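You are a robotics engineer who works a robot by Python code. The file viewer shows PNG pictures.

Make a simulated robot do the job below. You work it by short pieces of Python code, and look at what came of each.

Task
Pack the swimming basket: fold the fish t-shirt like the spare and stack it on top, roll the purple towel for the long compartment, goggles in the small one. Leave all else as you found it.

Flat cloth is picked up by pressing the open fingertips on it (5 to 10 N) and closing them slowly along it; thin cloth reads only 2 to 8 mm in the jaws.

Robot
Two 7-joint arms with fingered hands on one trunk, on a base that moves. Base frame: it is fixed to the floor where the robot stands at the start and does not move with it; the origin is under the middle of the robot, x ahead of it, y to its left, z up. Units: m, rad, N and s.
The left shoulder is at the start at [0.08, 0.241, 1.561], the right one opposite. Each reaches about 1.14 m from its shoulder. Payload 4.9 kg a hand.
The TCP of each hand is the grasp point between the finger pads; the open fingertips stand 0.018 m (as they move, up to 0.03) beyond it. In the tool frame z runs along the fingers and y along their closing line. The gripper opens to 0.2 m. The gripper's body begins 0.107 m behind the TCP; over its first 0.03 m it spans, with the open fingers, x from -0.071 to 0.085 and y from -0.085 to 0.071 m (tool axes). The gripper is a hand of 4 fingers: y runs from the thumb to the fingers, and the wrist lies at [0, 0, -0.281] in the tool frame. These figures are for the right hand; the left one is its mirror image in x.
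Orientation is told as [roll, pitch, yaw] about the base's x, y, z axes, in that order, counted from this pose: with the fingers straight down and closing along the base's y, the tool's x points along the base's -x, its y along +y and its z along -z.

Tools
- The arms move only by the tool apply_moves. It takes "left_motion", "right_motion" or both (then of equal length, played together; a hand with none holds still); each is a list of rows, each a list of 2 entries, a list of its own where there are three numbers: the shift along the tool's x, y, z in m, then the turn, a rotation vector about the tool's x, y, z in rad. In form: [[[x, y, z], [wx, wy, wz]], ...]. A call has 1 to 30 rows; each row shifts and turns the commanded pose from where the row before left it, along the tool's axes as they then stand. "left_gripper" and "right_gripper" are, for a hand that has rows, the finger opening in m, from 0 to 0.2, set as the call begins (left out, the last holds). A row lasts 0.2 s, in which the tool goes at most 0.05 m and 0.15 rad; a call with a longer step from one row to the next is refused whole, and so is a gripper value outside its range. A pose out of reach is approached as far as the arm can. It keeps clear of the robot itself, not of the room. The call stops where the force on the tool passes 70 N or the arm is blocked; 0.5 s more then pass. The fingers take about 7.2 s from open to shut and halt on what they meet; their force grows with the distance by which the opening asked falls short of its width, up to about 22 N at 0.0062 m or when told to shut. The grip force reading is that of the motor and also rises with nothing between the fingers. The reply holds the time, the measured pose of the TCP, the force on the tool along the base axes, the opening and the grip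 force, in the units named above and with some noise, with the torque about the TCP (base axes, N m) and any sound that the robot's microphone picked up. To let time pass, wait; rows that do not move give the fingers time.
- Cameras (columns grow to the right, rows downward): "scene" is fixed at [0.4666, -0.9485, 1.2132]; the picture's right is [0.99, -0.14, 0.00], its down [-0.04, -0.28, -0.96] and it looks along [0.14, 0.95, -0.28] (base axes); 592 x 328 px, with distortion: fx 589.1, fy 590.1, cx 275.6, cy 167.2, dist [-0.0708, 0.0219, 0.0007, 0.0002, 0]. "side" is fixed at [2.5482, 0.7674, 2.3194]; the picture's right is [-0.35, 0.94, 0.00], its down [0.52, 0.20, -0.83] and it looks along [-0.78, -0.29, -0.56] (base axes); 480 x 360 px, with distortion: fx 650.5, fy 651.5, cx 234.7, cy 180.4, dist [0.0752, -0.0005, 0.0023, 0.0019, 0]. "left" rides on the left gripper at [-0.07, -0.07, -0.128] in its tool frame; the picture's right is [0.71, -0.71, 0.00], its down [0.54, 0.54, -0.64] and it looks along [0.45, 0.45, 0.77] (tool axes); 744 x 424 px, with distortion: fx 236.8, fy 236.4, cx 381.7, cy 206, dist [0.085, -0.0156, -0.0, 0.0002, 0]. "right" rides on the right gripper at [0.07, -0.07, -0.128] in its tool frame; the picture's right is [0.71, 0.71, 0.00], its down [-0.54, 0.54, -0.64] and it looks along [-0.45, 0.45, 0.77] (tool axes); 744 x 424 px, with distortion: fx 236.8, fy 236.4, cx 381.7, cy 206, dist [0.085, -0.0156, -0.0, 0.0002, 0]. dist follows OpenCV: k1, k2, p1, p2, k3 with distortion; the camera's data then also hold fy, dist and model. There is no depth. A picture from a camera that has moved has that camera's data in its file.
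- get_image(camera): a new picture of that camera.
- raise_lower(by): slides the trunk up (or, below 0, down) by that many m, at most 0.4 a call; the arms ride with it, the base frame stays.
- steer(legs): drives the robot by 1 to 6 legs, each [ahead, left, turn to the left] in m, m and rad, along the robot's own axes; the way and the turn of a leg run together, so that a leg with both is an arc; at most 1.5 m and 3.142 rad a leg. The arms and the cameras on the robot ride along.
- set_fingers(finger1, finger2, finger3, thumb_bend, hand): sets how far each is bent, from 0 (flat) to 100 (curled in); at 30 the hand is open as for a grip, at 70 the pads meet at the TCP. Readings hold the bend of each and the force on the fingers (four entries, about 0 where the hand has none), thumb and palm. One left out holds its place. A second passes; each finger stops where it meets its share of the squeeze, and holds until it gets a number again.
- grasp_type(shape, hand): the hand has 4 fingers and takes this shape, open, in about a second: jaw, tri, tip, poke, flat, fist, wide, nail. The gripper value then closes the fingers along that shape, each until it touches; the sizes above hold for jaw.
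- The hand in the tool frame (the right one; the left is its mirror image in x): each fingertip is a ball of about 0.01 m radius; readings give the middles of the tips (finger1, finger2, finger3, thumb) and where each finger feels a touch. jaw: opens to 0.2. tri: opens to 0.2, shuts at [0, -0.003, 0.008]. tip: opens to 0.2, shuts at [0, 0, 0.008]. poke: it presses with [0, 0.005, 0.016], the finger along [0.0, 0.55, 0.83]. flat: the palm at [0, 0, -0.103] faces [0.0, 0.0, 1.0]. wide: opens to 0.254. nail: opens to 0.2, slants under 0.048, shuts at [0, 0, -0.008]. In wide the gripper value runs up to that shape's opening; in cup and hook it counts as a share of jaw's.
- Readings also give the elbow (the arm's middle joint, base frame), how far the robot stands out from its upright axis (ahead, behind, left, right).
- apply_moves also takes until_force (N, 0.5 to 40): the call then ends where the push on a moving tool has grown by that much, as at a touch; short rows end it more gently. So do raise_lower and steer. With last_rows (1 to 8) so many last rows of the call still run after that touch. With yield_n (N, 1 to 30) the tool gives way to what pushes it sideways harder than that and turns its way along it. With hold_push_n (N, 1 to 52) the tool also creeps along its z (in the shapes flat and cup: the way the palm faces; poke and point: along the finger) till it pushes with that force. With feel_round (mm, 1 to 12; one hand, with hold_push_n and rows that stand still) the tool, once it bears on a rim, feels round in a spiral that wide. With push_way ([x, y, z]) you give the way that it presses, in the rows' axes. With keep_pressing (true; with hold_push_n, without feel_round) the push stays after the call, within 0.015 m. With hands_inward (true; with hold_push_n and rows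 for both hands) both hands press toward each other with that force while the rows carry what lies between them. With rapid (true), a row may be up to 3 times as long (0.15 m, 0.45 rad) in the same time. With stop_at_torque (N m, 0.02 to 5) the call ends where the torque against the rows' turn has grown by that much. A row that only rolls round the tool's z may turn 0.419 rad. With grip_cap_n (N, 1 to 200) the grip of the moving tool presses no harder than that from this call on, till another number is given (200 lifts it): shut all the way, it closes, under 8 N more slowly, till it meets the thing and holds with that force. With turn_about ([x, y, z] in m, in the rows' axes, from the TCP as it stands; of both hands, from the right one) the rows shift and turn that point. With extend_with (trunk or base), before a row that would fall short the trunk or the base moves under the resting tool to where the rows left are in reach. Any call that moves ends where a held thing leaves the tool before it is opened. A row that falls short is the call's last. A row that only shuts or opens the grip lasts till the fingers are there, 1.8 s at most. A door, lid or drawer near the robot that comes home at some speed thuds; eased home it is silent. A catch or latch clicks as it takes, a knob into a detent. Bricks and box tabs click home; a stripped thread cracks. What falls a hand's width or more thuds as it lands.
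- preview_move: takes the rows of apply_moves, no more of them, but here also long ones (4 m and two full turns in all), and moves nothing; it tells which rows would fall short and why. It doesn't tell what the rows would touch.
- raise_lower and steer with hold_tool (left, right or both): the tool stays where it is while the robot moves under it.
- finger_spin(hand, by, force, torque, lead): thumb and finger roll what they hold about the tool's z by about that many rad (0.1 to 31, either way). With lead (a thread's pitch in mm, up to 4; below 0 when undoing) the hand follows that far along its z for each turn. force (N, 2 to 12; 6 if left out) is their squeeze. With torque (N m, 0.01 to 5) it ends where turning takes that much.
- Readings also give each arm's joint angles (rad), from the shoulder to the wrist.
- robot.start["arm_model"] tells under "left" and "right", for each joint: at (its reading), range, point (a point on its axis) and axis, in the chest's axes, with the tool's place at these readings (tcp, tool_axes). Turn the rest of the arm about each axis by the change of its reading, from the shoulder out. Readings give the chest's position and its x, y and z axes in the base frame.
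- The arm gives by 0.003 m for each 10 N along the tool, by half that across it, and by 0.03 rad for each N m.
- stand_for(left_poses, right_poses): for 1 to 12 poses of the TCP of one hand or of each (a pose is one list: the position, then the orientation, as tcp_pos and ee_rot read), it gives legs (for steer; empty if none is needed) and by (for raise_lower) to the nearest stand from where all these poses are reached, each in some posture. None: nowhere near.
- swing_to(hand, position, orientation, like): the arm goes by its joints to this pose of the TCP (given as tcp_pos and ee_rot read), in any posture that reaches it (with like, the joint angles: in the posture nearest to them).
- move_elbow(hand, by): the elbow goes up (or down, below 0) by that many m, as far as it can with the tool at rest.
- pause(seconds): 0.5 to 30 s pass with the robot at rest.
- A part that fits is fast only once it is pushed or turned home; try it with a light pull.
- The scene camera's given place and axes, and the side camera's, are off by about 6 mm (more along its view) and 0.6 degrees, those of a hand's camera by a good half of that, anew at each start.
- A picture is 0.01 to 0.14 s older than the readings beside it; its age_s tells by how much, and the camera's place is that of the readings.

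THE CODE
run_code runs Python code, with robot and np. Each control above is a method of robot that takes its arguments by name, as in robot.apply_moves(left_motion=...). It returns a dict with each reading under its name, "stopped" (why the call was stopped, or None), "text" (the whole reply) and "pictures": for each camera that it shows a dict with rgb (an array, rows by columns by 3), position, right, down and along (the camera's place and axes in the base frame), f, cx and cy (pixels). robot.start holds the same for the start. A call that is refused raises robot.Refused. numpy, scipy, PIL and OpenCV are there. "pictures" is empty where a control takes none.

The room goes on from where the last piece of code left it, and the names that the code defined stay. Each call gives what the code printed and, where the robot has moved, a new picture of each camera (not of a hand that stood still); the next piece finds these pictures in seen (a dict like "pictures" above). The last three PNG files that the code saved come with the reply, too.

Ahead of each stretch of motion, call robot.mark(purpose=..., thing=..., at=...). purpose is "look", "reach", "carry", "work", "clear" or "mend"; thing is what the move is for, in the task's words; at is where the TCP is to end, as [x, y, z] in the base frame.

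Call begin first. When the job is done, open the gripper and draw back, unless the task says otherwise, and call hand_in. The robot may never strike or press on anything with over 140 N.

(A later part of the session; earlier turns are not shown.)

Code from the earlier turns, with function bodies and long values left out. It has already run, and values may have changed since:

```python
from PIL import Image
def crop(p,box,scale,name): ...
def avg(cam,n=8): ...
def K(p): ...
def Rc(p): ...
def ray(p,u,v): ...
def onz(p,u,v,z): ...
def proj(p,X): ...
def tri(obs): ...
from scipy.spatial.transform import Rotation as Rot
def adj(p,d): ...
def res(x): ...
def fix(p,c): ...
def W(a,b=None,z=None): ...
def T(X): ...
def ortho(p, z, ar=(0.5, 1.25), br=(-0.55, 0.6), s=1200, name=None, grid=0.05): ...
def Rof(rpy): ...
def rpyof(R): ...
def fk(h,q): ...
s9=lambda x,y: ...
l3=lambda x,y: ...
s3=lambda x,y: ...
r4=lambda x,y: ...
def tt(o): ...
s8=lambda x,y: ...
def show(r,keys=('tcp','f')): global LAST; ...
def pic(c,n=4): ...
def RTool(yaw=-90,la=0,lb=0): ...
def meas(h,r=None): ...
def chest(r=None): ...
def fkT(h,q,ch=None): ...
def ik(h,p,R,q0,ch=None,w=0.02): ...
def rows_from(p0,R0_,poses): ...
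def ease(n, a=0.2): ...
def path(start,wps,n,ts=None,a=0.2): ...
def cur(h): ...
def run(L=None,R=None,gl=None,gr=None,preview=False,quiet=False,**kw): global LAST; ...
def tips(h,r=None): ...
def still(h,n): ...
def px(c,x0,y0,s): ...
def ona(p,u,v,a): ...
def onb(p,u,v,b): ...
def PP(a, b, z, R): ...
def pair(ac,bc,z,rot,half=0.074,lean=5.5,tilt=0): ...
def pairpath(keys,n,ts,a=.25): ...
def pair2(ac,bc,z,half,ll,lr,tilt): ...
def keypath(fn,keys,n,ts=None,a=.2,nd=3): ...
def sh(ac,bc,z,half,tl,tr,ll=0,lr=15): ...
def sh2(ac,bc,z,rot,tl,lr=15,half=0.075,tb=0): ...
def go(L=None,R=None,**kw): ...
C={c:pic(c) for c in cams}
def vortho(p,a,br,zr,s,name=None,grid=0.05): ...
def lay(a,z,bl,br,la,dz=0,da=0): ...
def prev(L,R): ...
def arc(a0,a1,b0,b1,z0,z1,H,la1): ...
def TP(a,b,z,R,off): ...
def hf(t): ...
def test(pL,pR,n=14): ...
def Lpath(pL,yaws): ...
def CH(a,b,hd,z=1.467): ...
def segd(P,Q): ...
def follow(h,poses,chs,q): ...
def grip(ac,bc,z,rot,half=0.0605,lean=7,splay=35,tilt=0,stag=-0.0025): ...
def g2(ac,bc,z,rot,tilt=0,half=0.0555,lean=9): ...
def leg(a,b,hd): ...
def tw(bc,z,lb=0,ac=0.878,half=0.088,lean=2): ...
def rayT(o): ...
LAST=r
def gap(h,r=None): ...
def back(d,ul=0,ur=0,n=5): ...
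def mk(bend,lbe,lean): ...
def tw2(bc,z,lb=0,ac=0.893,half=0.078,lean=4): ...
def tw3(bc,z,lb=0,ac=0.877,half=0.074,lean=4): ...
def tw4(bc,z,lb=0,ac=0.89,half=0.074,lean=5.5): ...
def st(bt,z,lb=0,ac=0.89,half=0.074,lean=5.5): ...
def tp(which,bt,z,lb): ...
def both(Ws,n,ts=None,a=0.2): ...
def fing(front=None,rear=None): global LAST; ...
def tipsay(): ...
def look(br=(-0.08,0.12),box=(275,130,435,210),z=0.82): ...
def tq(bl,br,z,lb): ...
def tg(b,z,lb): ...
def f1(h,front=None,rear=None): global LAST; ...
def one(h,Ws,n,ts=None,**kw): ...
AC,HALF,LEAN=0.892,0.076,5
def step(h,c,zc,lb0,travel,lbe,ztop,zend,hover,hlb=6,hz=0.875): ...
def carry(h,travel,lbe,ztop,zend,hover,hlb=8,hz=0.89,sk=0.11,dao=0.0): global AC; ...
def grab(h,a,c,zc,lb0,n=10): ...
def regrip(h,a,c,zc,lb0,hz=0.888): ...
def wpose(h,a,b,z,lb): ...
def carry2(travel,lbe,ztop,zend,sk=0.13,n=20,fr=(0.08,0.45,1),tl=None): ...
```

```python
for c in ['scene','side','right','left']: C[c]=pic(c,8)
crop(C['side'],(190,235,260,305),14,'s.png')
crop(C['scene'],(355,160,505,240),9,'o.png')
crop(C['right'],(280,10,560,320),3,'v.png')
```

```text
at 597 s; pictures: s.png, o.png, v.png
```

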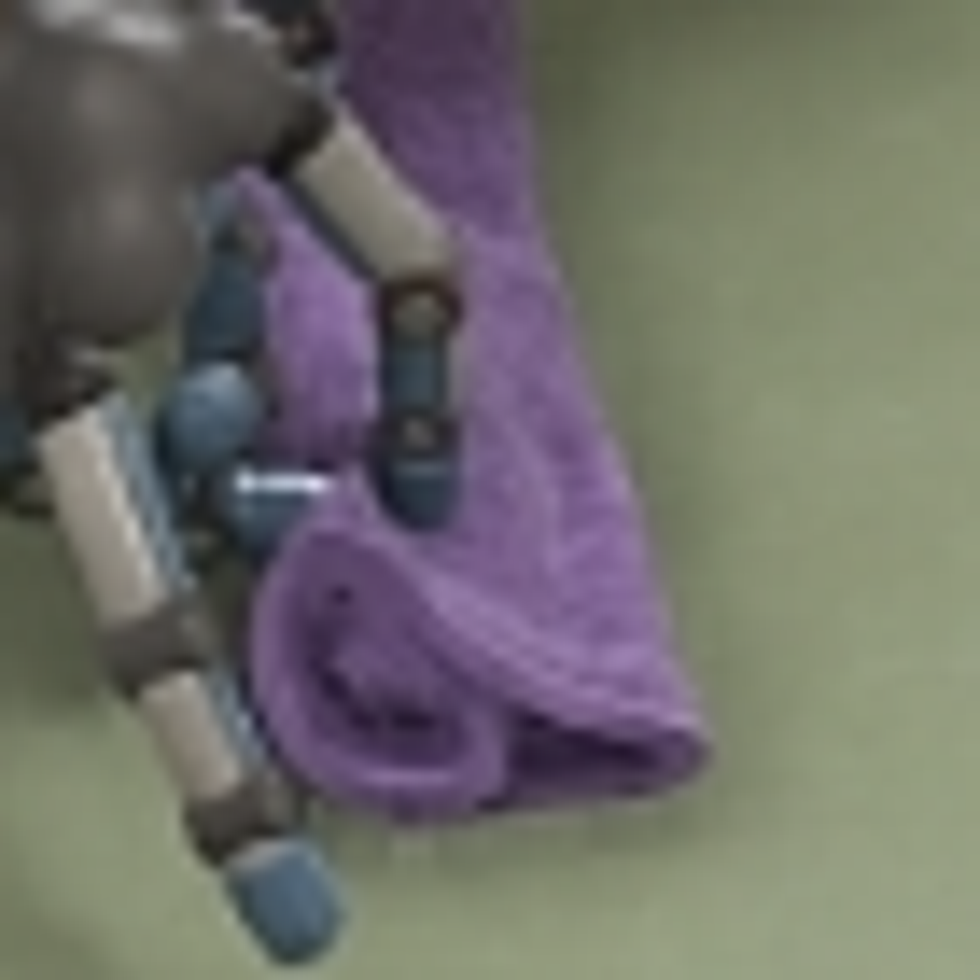

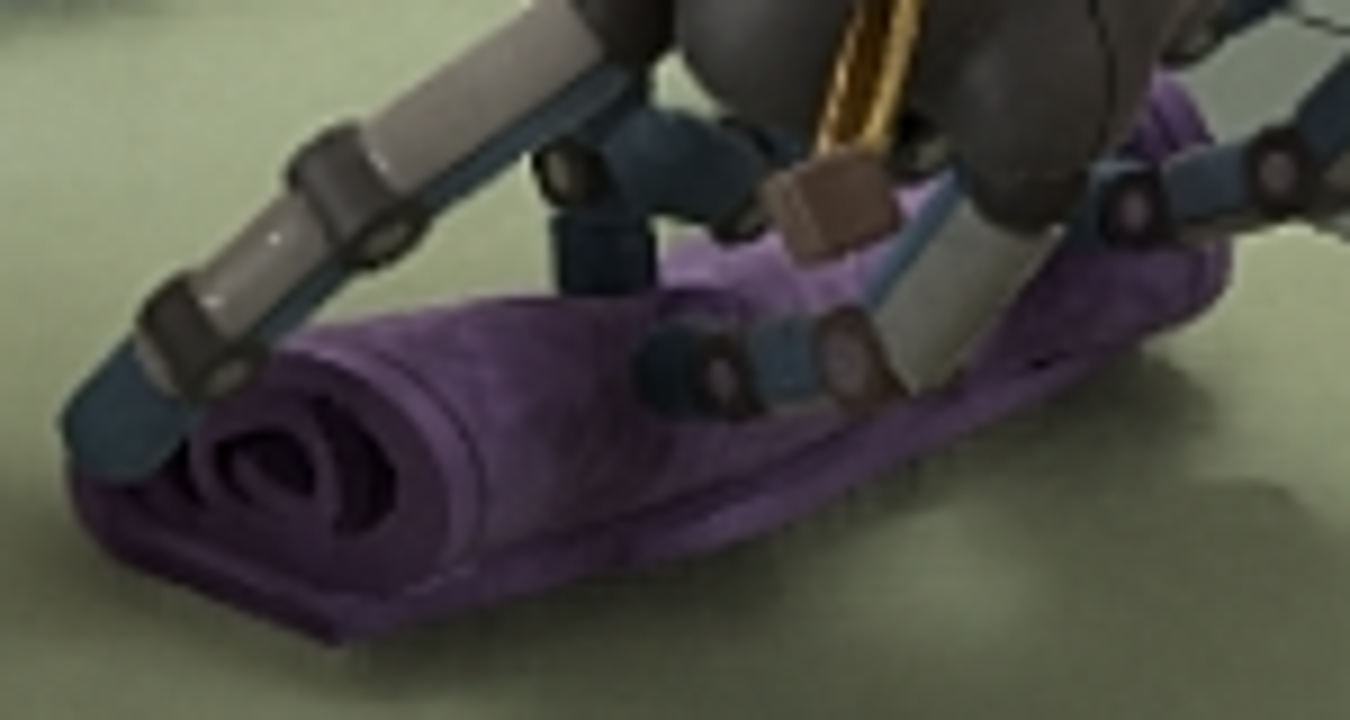

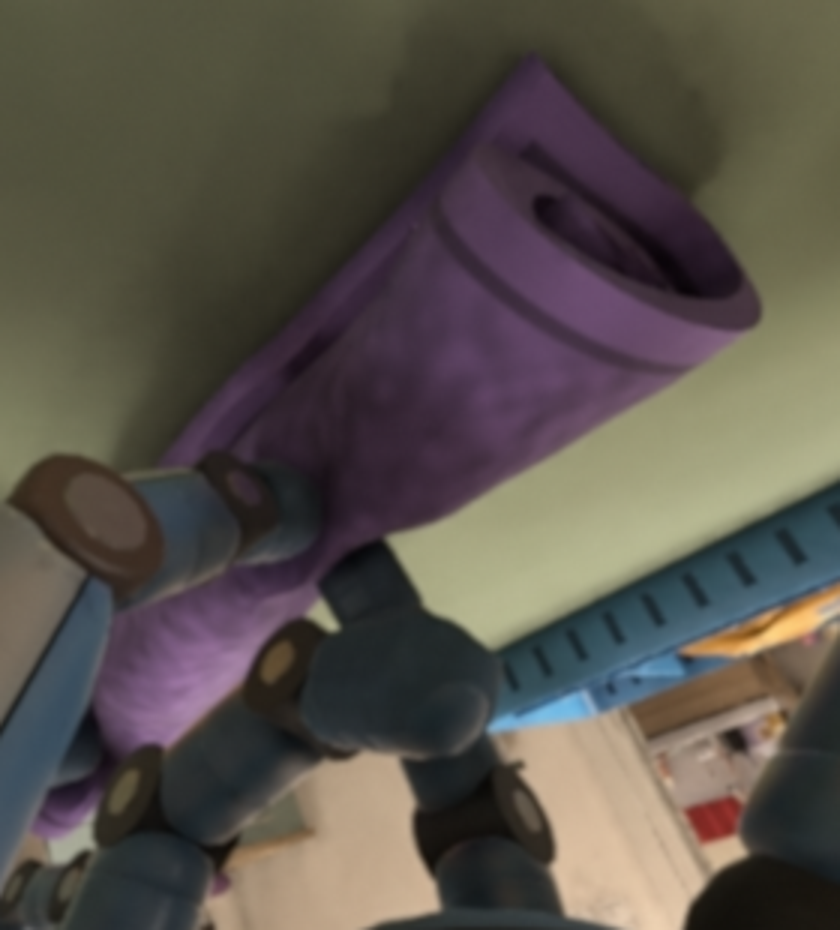

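```python
def sp(h,a,b,z,lb,sk=9,lean=LEAN):
    Z=Rot.from_euler('z',sk,degrees=True).as_matrix();X=Rot.from_euler('x',-lb,degrees=True).as_matrix()
    return PP(a,b,z,Z@X@(RTool(180,lean) if h=='left' else RTool(0,-lean)))
print(tips('right').round(3),tips('left').round(3),sep='\n')
P=path(cur('right'),[sp('right',0.868,-0.25,0.882,-22,3),sp('right',0.858,-0.225,0.902,2,7),sp('right',0.852,-0.205,0.895,20)],14,ts=[1,2.1,3.2])
t=robot.preview_move(right_motion=rows_from(*cur('right'),P))['text'];print(t)
if 'every row is in reach' in t:
    robot.mark(purpose='reach',thing='purple towel',at=list(W(0.852,-0.205,0.90)))
    f1('right',53,53)
    go(None,P);tipsay();print(LAST['right_bend'],tips('right').round(3))
    look(br=(-0.36,-0.06),box=(330,130,520,235),z=0.83)
```

```text
[[ 0.73  -0.252  0.856]
 [ 0.871 -0.235  0.858]
 [ 0.839 -0.284  0.904]
 [ 0.871 -0.258  0.848]]
[[ 1.052 -0.244  0.908]
 [ 1.02  -0.22   0.852]
 [ 1.162 -0.214  0.86 ]
 [ 1.021 -0.195  0.863]]
every row is in reach
right fingertips at the last pose, as now bent (base frame): [[0.747, 0.02, 0.9], [0.865, 0.097, 0.886], [0.834, 0.088, 0.954], [0.876, 0.077, 0.899]]
t 598.3 right [6.0, 60.0, 100.0, 58.0] (0.0561, -0.0049)
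t 601.5 stopped None
left T [ 1.0219 -0.2155  0.8624] rpyT [ -32.2   -4.1 -177.4] F [ 0.6 -0.5  0.1] w 0.0589 gf 0.2 ff [0.0, 0.1, 0.0, 0.1, 0.1, 0.0]
right T [ 0.8505 -0.2019  0.9026] rpyT [-20.   -4.9  10.7] F [ 1.6 -0.   0.6] w 0.1353 gf 0.2 ff [0.0, 0.1, 0.0, 0.0, 0.0, 0.0]
["right joints allow a turn about the tool's z of: [4.014, -2.269]"]
L f/r [ 1.0202 -0.2209  0.8521] [ 1.0212 -0.1958  0.863 ] R f/r [ 0.859  -0.2527  0.9116] [ 0.844  -0.1562  0.8776]
[6.0, 53.0, 100.0, 53.0] [[ 0.712 -0.224  0.9  ]
 [ 0.844 -0.156  0.878]
 [ 0.817 -0.188  0.954]
 [ 0.859 -0.253  0.912]]
at 602 s; pictures: scene, right, side, s.png, o.png, v.png
```

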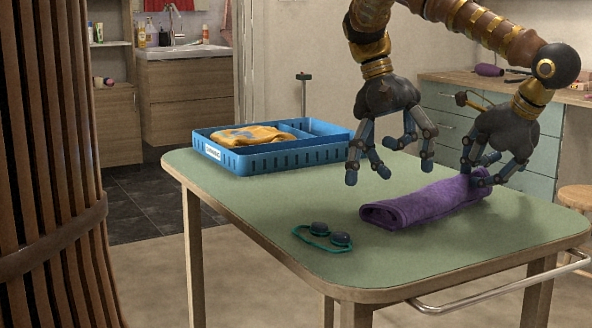

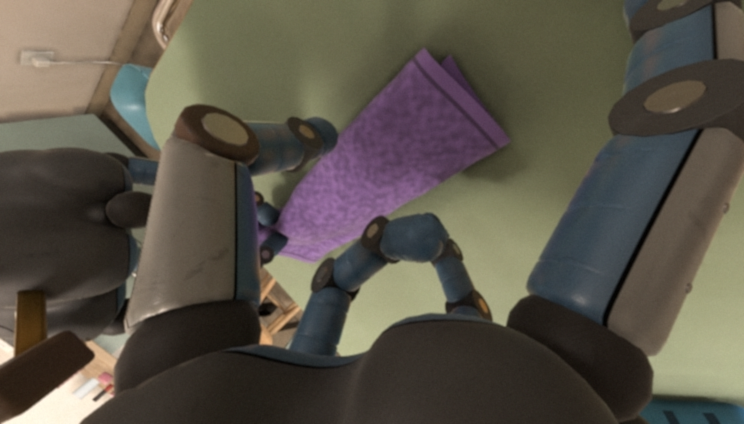

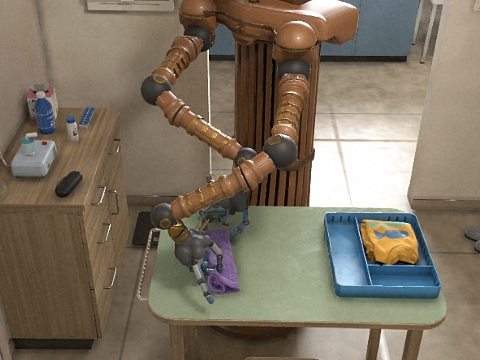

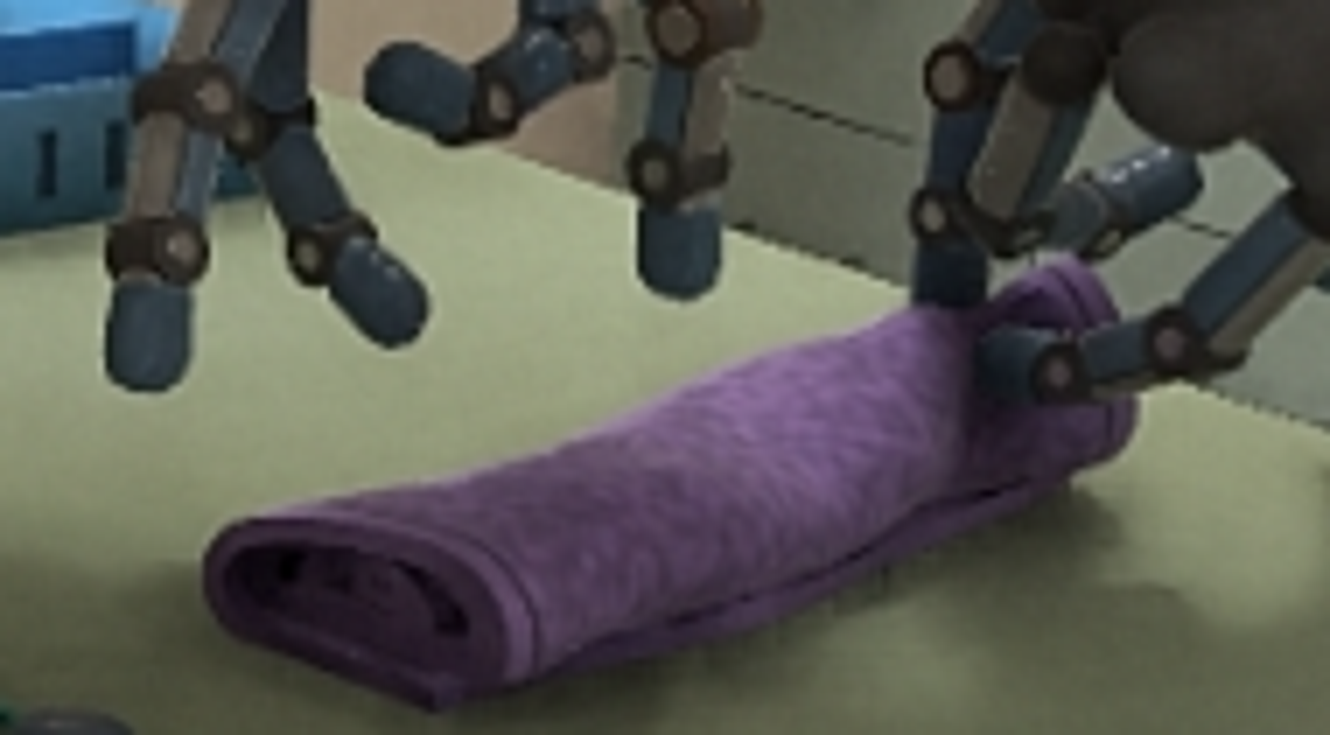

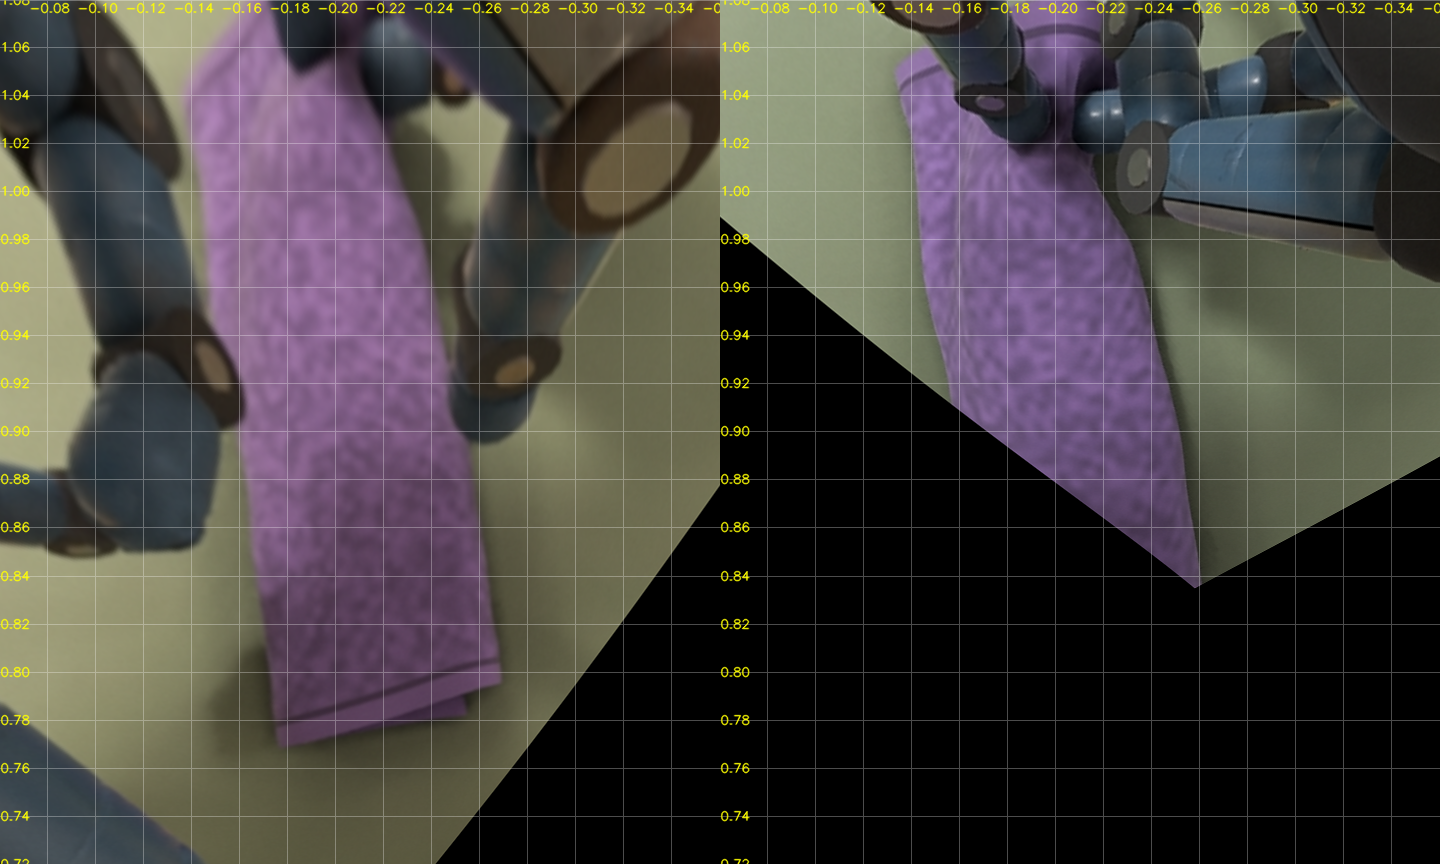

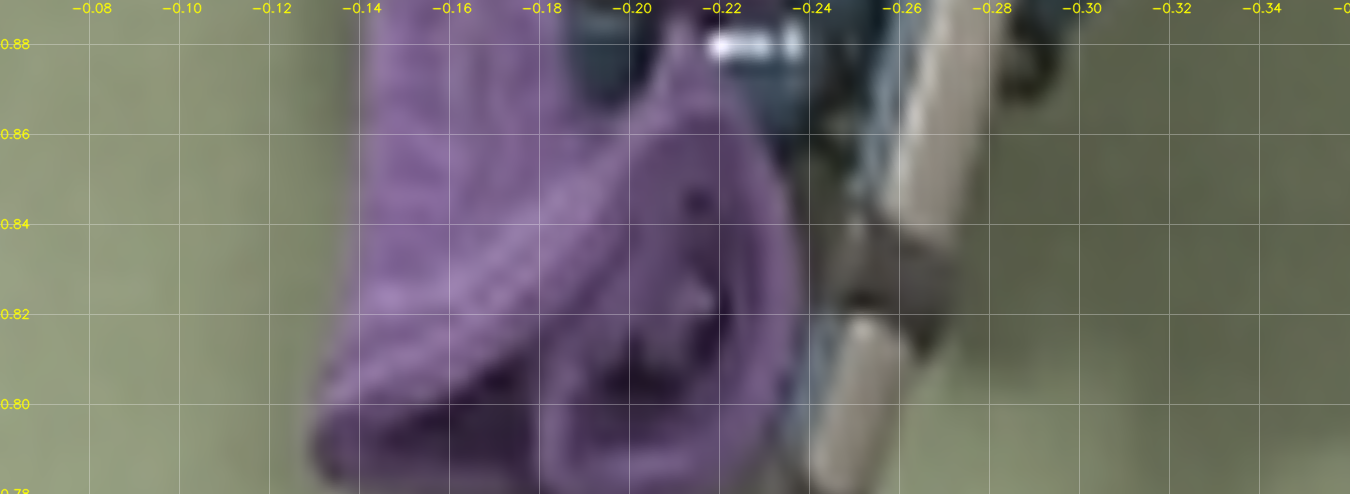

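```python
P=path(cur('right'),[sp('right',0.852,-0.209,0.858,15),sp('right',0.852,-0.213,0.8228,12)],9)
robot.mark(purpose='reach',thing='purple towel',at=list(W(0.852,-0.212,0.83)))
go(None,P,quiet=True);tipsay();print(T(LAST['right_ft_force']).round(1),tips('right').round(3))
f1('right',69,69)
P=path(cur('right'),[sp('right',0.852,-0.215,0.8195,12)],5)
go(None,P,quiet=True);tipsay();print(LAST['right_bend'],gap('right'),T(LAST['right_ft_force']).round(1))
look(br=(-0.36,-0.06),box=(330,130,520,235),z=0.83)
```

```text
["right joints allow a turn about the tool's z of: [4.363, -2.269]"]
L f/r [ 1.0203 -0.2207  0.8525] [ 1.0212 -0.1957  0.8634] R f/r [ 0.86   -0.2622  0.8334] [ 0.8442 -0.163   0.8136]
[1.2 0.5 5.2] [[ 0.713 -0.232  0.828]
 [ 0.844 -0.163  0.814]
 [ 0.819 -0.205  0.885]
 [ 0.86  -0.262  0.833]]
t 605.0 right [6.0, 59.0, 100.0, 69.0] (0.0383, 0.0061)
["right joints allow a turn about the tool's z of: [4.363, -2.269]"]
L f/r [ 1.0201 -0.2205  0.8523] [ 1.0211 -0.1955  0.8632] R f/r [ 0.8557 -0.2287  0.8244] [ 0.8508 -0.1901  0.8137]
[6.0, 63.0, 100.0, 70.0] (0.0202, 0.0033) [0.8 2.5 8.3]
at 606 s; pictures: scene, right, side, s.png, o.png, v.png
```

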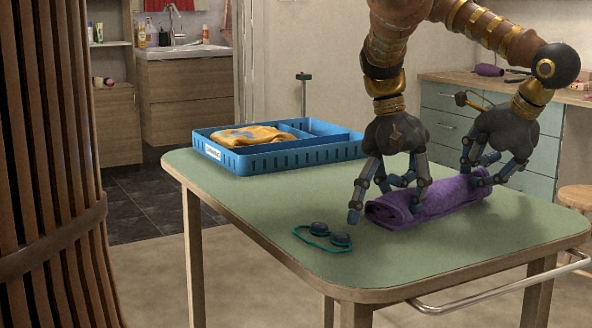

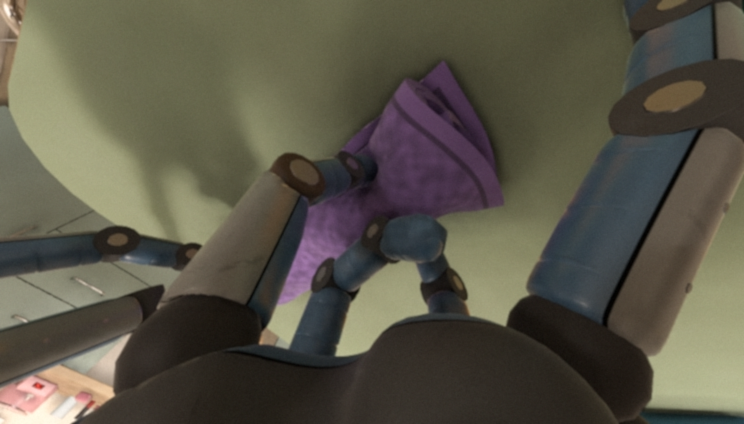

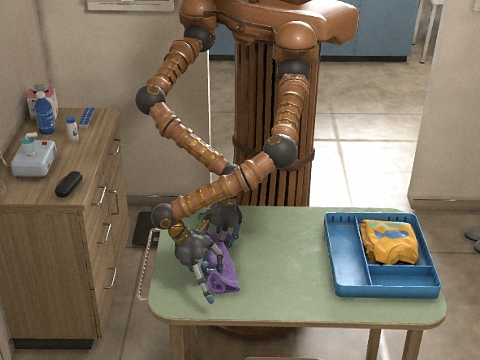

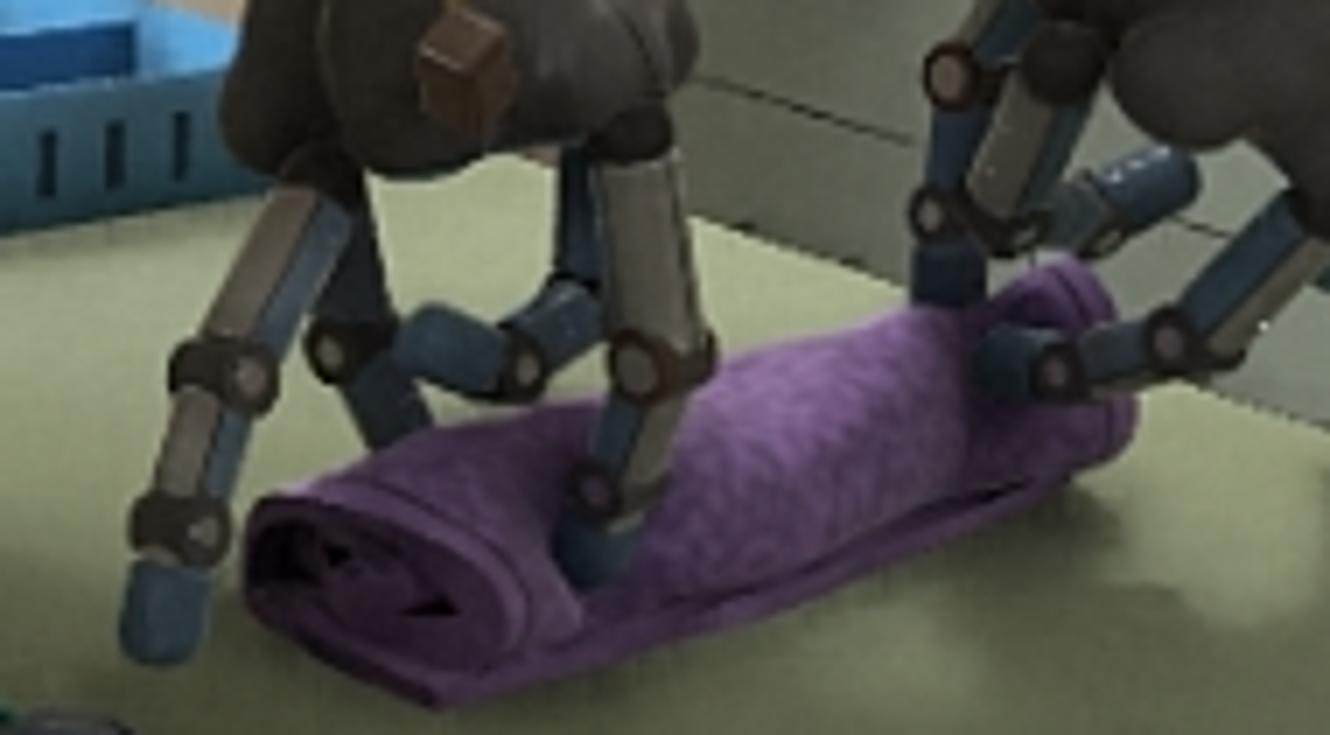

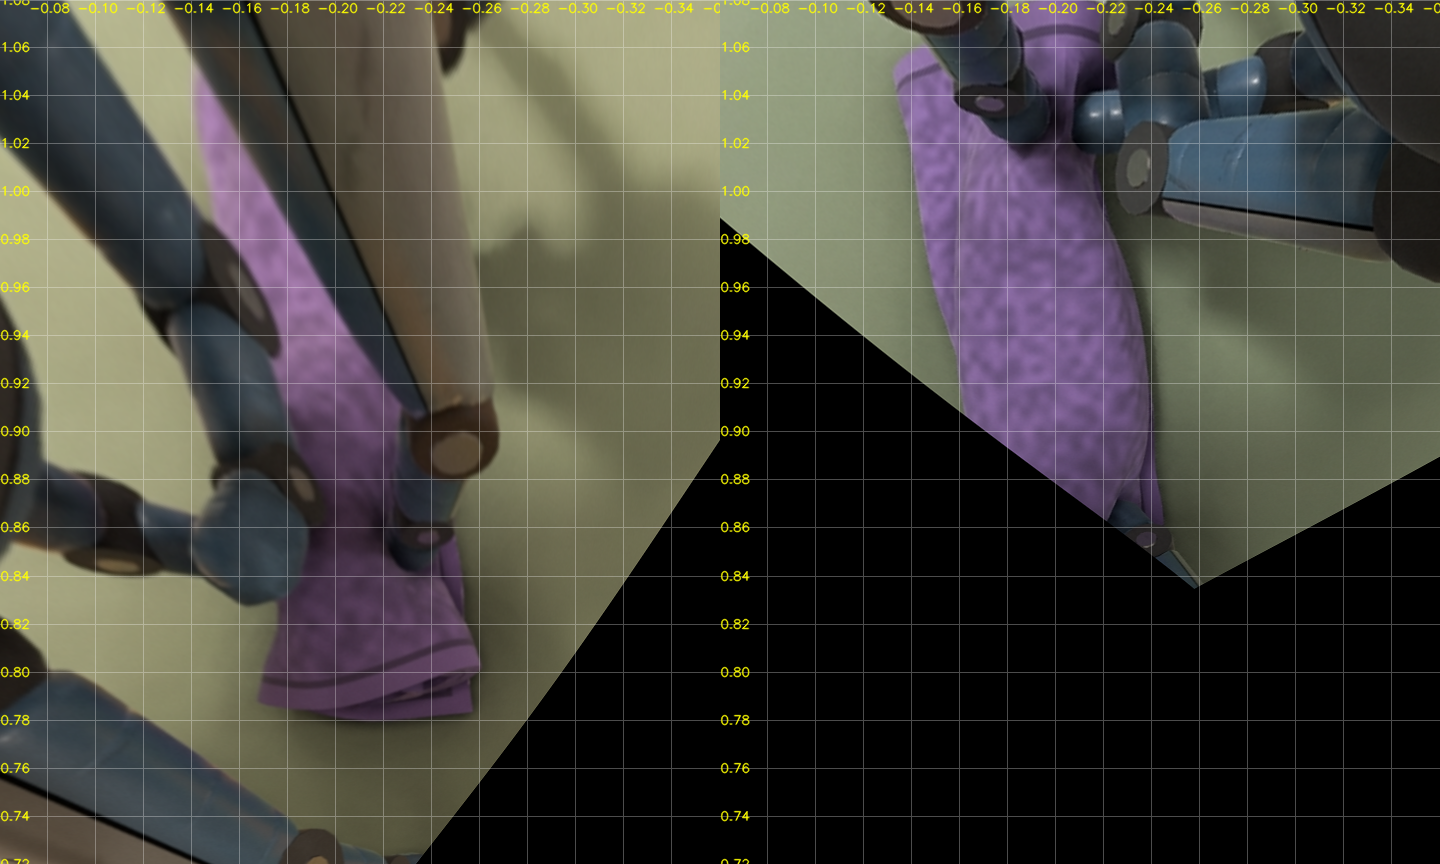

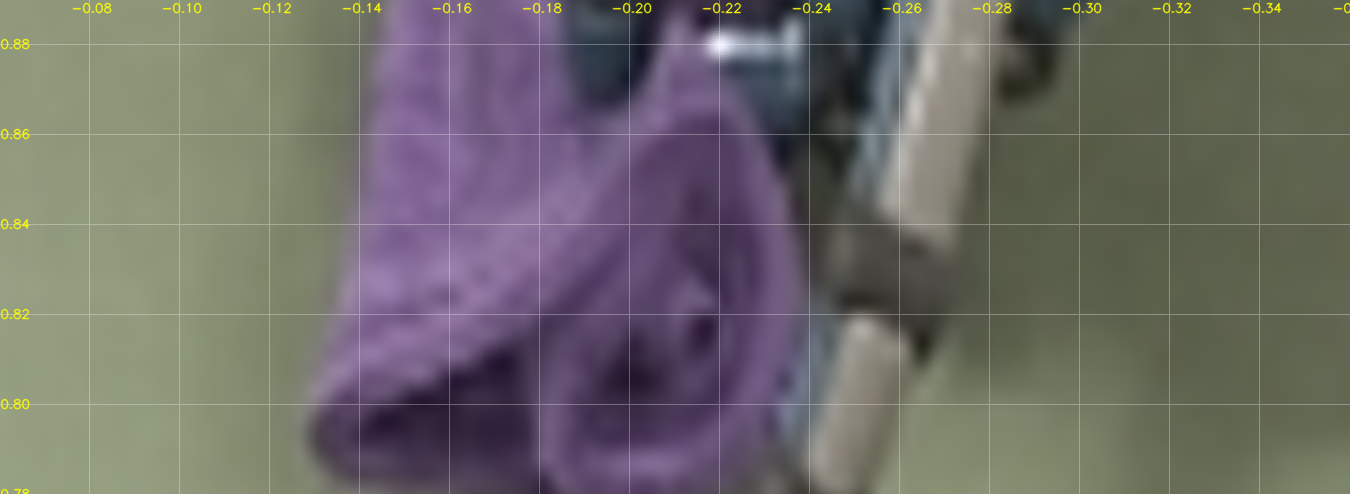

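```python
P=path(cur('left'),[sp('left',1.019,-0.212,0.886,-22,3),sp('left',1.012,-0.195,0.902,-3,7),sp('left',1.006,-0.182,0.892,12)],13,ts=[1,2.0,3.0])
t=robot.preview_move(left_motion=rows_from(*cur('left'),P))['text'];print(t)
if 'every row is in reach' in t:
    robot.mark(purpose='reach',thing='purple towel',at=list(W(1.006,-0.182,0.90)))
    f1('left',52,52)
    go(P,None);tipsay();print(LAST['left_bend'],LAST['right_bend'],gap('right'),tips('left').round(3))
    look(br=(-0.36,-0.06),box=(330,130,520,235),z=0.825)
    vortho(C['side'],1.065,(-0.3,-0.06),(0.78,0.89),4500,'v.png',grid=0.02)
```

```text
every row is in reach
left fingertips at the last pose, as now bent (base frame): [[1.032, 0.182, 0.953], [1.014, 0.147, 0.896], [1.134, 0.223, 0.898], [1.003, 0.17, 0.886]]
t 607.8 left [100.0, 63.0, 0.0, 55.0] (0.0608, -0.0111)
t 610.8 stopped None
left T [ 1.0069 -0.1799  0.8999] rpyT [  12.1   -4.7 -172.1] F [-0.1 -2.4 -0.6] w 0.0741 gf 0.0 ff [0.1, 0.0, 0.0, 0.0, 0.0, 0.1]
right T [ 0.8513 -0.2119  0.8304] rpyT [-11.8  -5.   10. ] F [0.2 0.8 6.9] w 0.1269 gf 0.0 ff [0.0, 0.0, 0.0, 0.0, 0.1, 0.0]
["left joints allow a turn about the tool's z of: [2.793, -3.491]"]
L f/r [ 1.015  -0.2346  0.9033] [ 0.9985 -0.1298  0.8815] R f/r [ 0.8555 -0.2299  0.8242] [ 0.8506 -0.1914  0.8135]
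[100.0, 52.0, 0.0, 52.0] [6.0, 63.0, 100.0, 70.0] (0.0202, 0.0033) [[ 1.034 -0.164  0.953]
 [ 1.015 -0.235  0.903]
 [ 1.145 -0.159  0.898]
 [ 0.999 -0.13   0.882]]
at 611 s; pictures: scene, left, side, s.png, o.png, v.png
```

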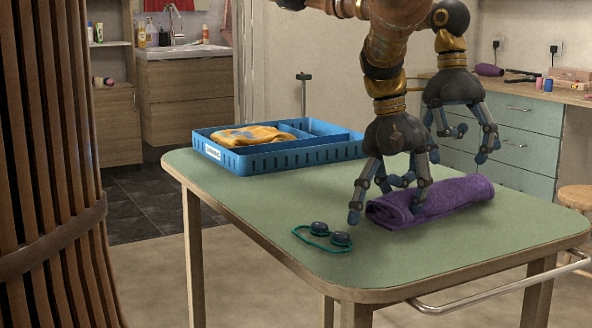

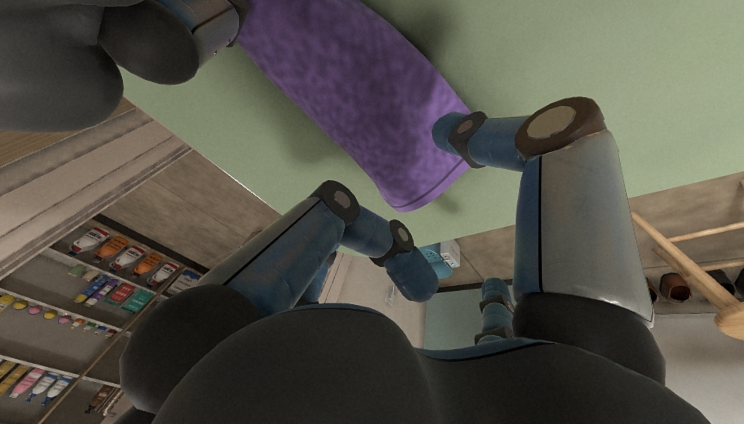

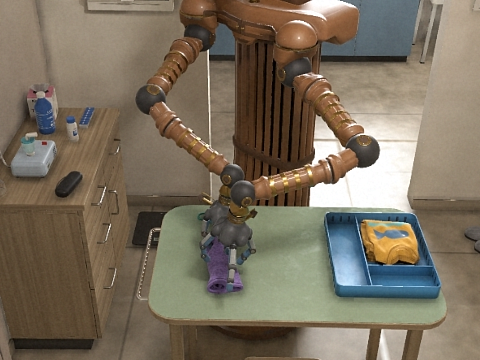

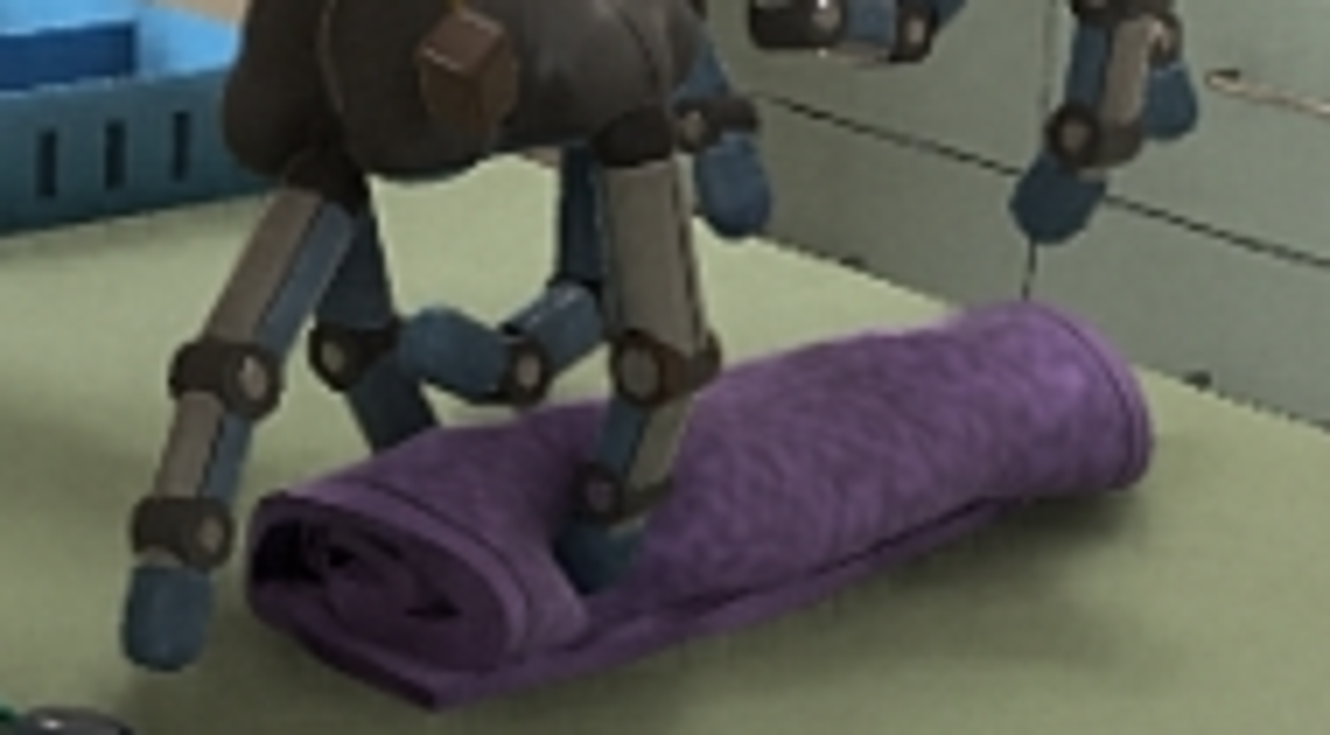

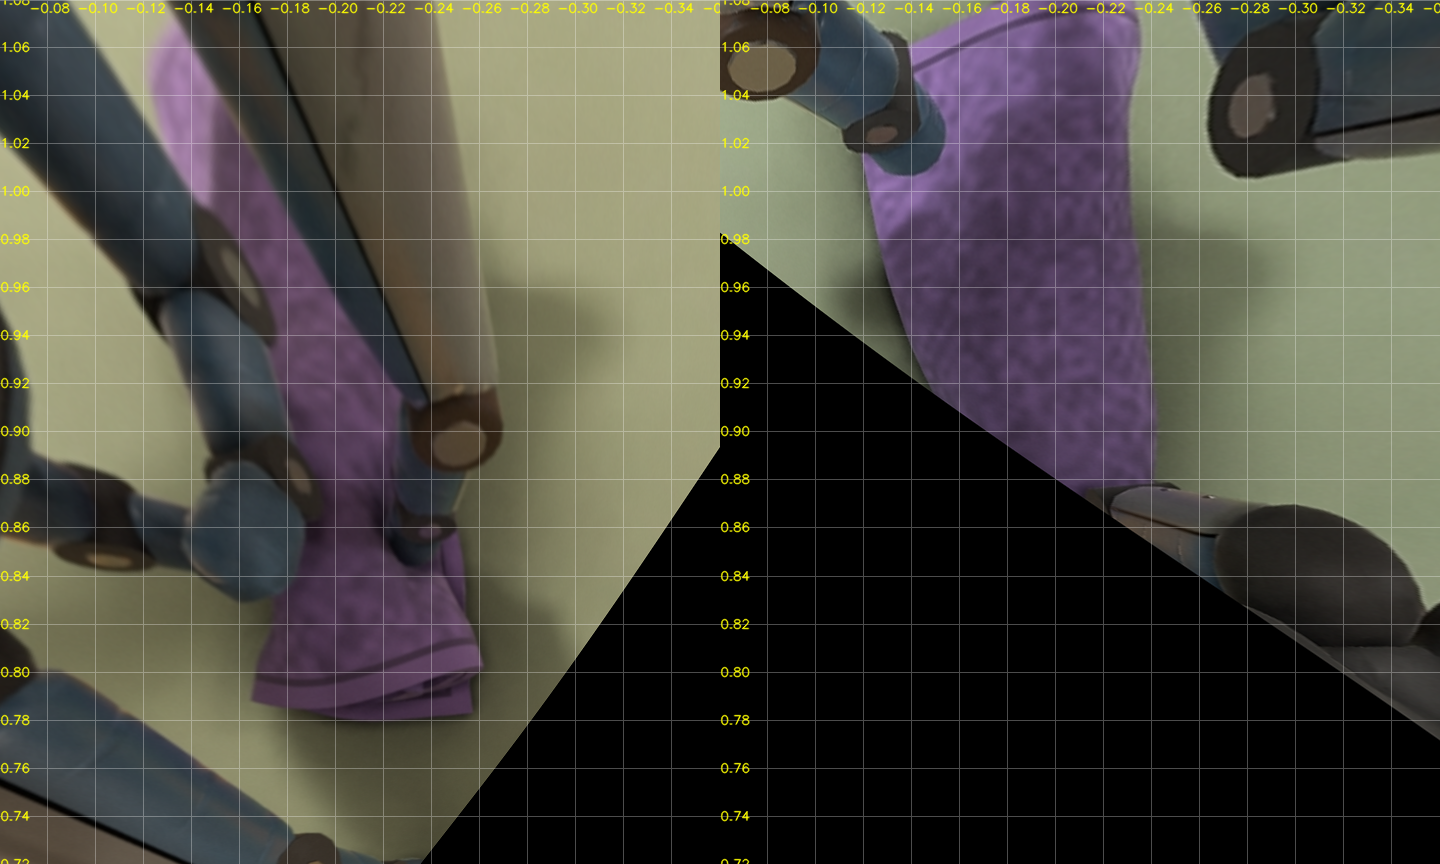

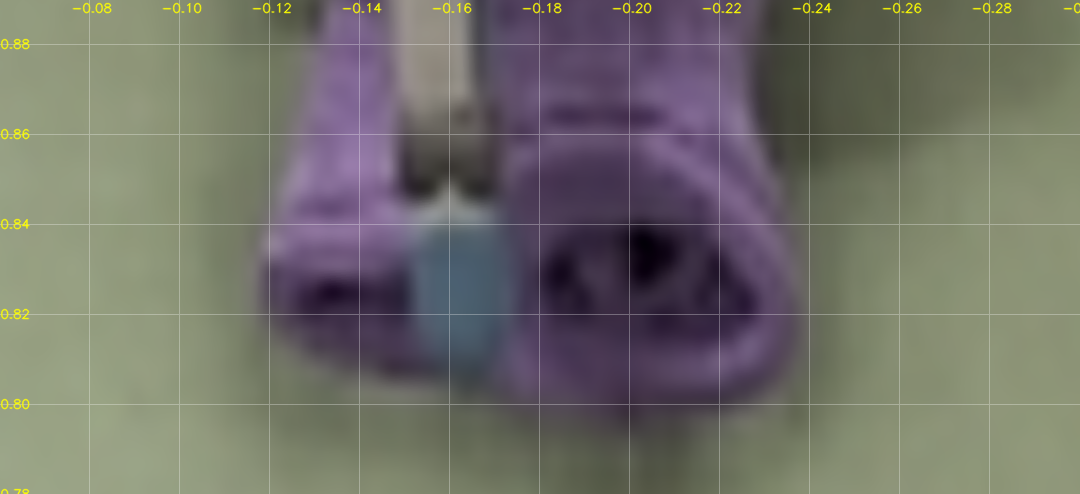

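```python
P=path(cur('left'),[sp('left',1.006,-0.186,0.862,14),sp('left',1.006,-0.188,0.8285,15)],9)
robot.mark(purpose='reach',thing='purple towel',at=list(W(1.006,-0.186,0.83)))
go(P,None,quiet=True);tipsay();print(T(LAST['left_ft_force']).round(1),tips('left').round(3))
f1('left',62,62)
P=path(cur('left'),[sp('left',1.006,-0.191,0.8225,15)],3)
go(P,None,quiet=True);tipsay()
f1('left',70,68)
tipsay();print(LAST['left_bend'],gap('left'),T(LAST['left_ft_force']).round(1))
look(br=(-0.36,-0.06),box=(330,130,520,235),z=0.825)
vortho(C['side'],1.065,(-0.3,-0.06),(0.78,0.89),4500,'v.png',grid=0.02)
```

```text
["left joints allow a turn about the tool's z of: [2.793, -3.665]"]
L f/r [ 1.0144 -0.24    0.8431] [ 0.9982 -0.1364  0.816 ] R f/r [ 0.8556 -0.2298  0.8243] [ 0.8507 -0.1913  0.8134]
[-1.8 -1.5  1.4] [[ 1.034 -0.167  0.889]
 [ 1.014 -0.24   0.843]
 [ 1.145 -0.165  0.834]
 [ 0.998 -0.136  0.816]]
t 614.3 left [100.0, 61.0, 0.0, 62.0] (0.0417, 0.0009)
["left joints allow a turn about the tool's z of: [2.793, -3.665]"]
L f/r [ 1.011  -0.2191  0.831 ] [ 1.0011 -0.1618  0.8163] R f/r [ 0.8555 -0.2298  0.8243] [ 0.8506 -0.1913  0.8134]
t 616.6 left [100.0, 63.0, 0.0, 71.0] (0.02, 0.0042)
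L f/r [ 1.0078 -0.2152  0.8258] [ 1.004  -0.1759  0.8182] R f/r [ 0.8555 -0.2299  0.8242] [ 0.8506 -0.1914  0.8135]
[100.0, 63.0, 0.0, 71.0] (0.02, 0.0042) [0.6 0.6 4. ]
at 617 s; pictures: scene, left, side, s.png, o.png, v.png
```

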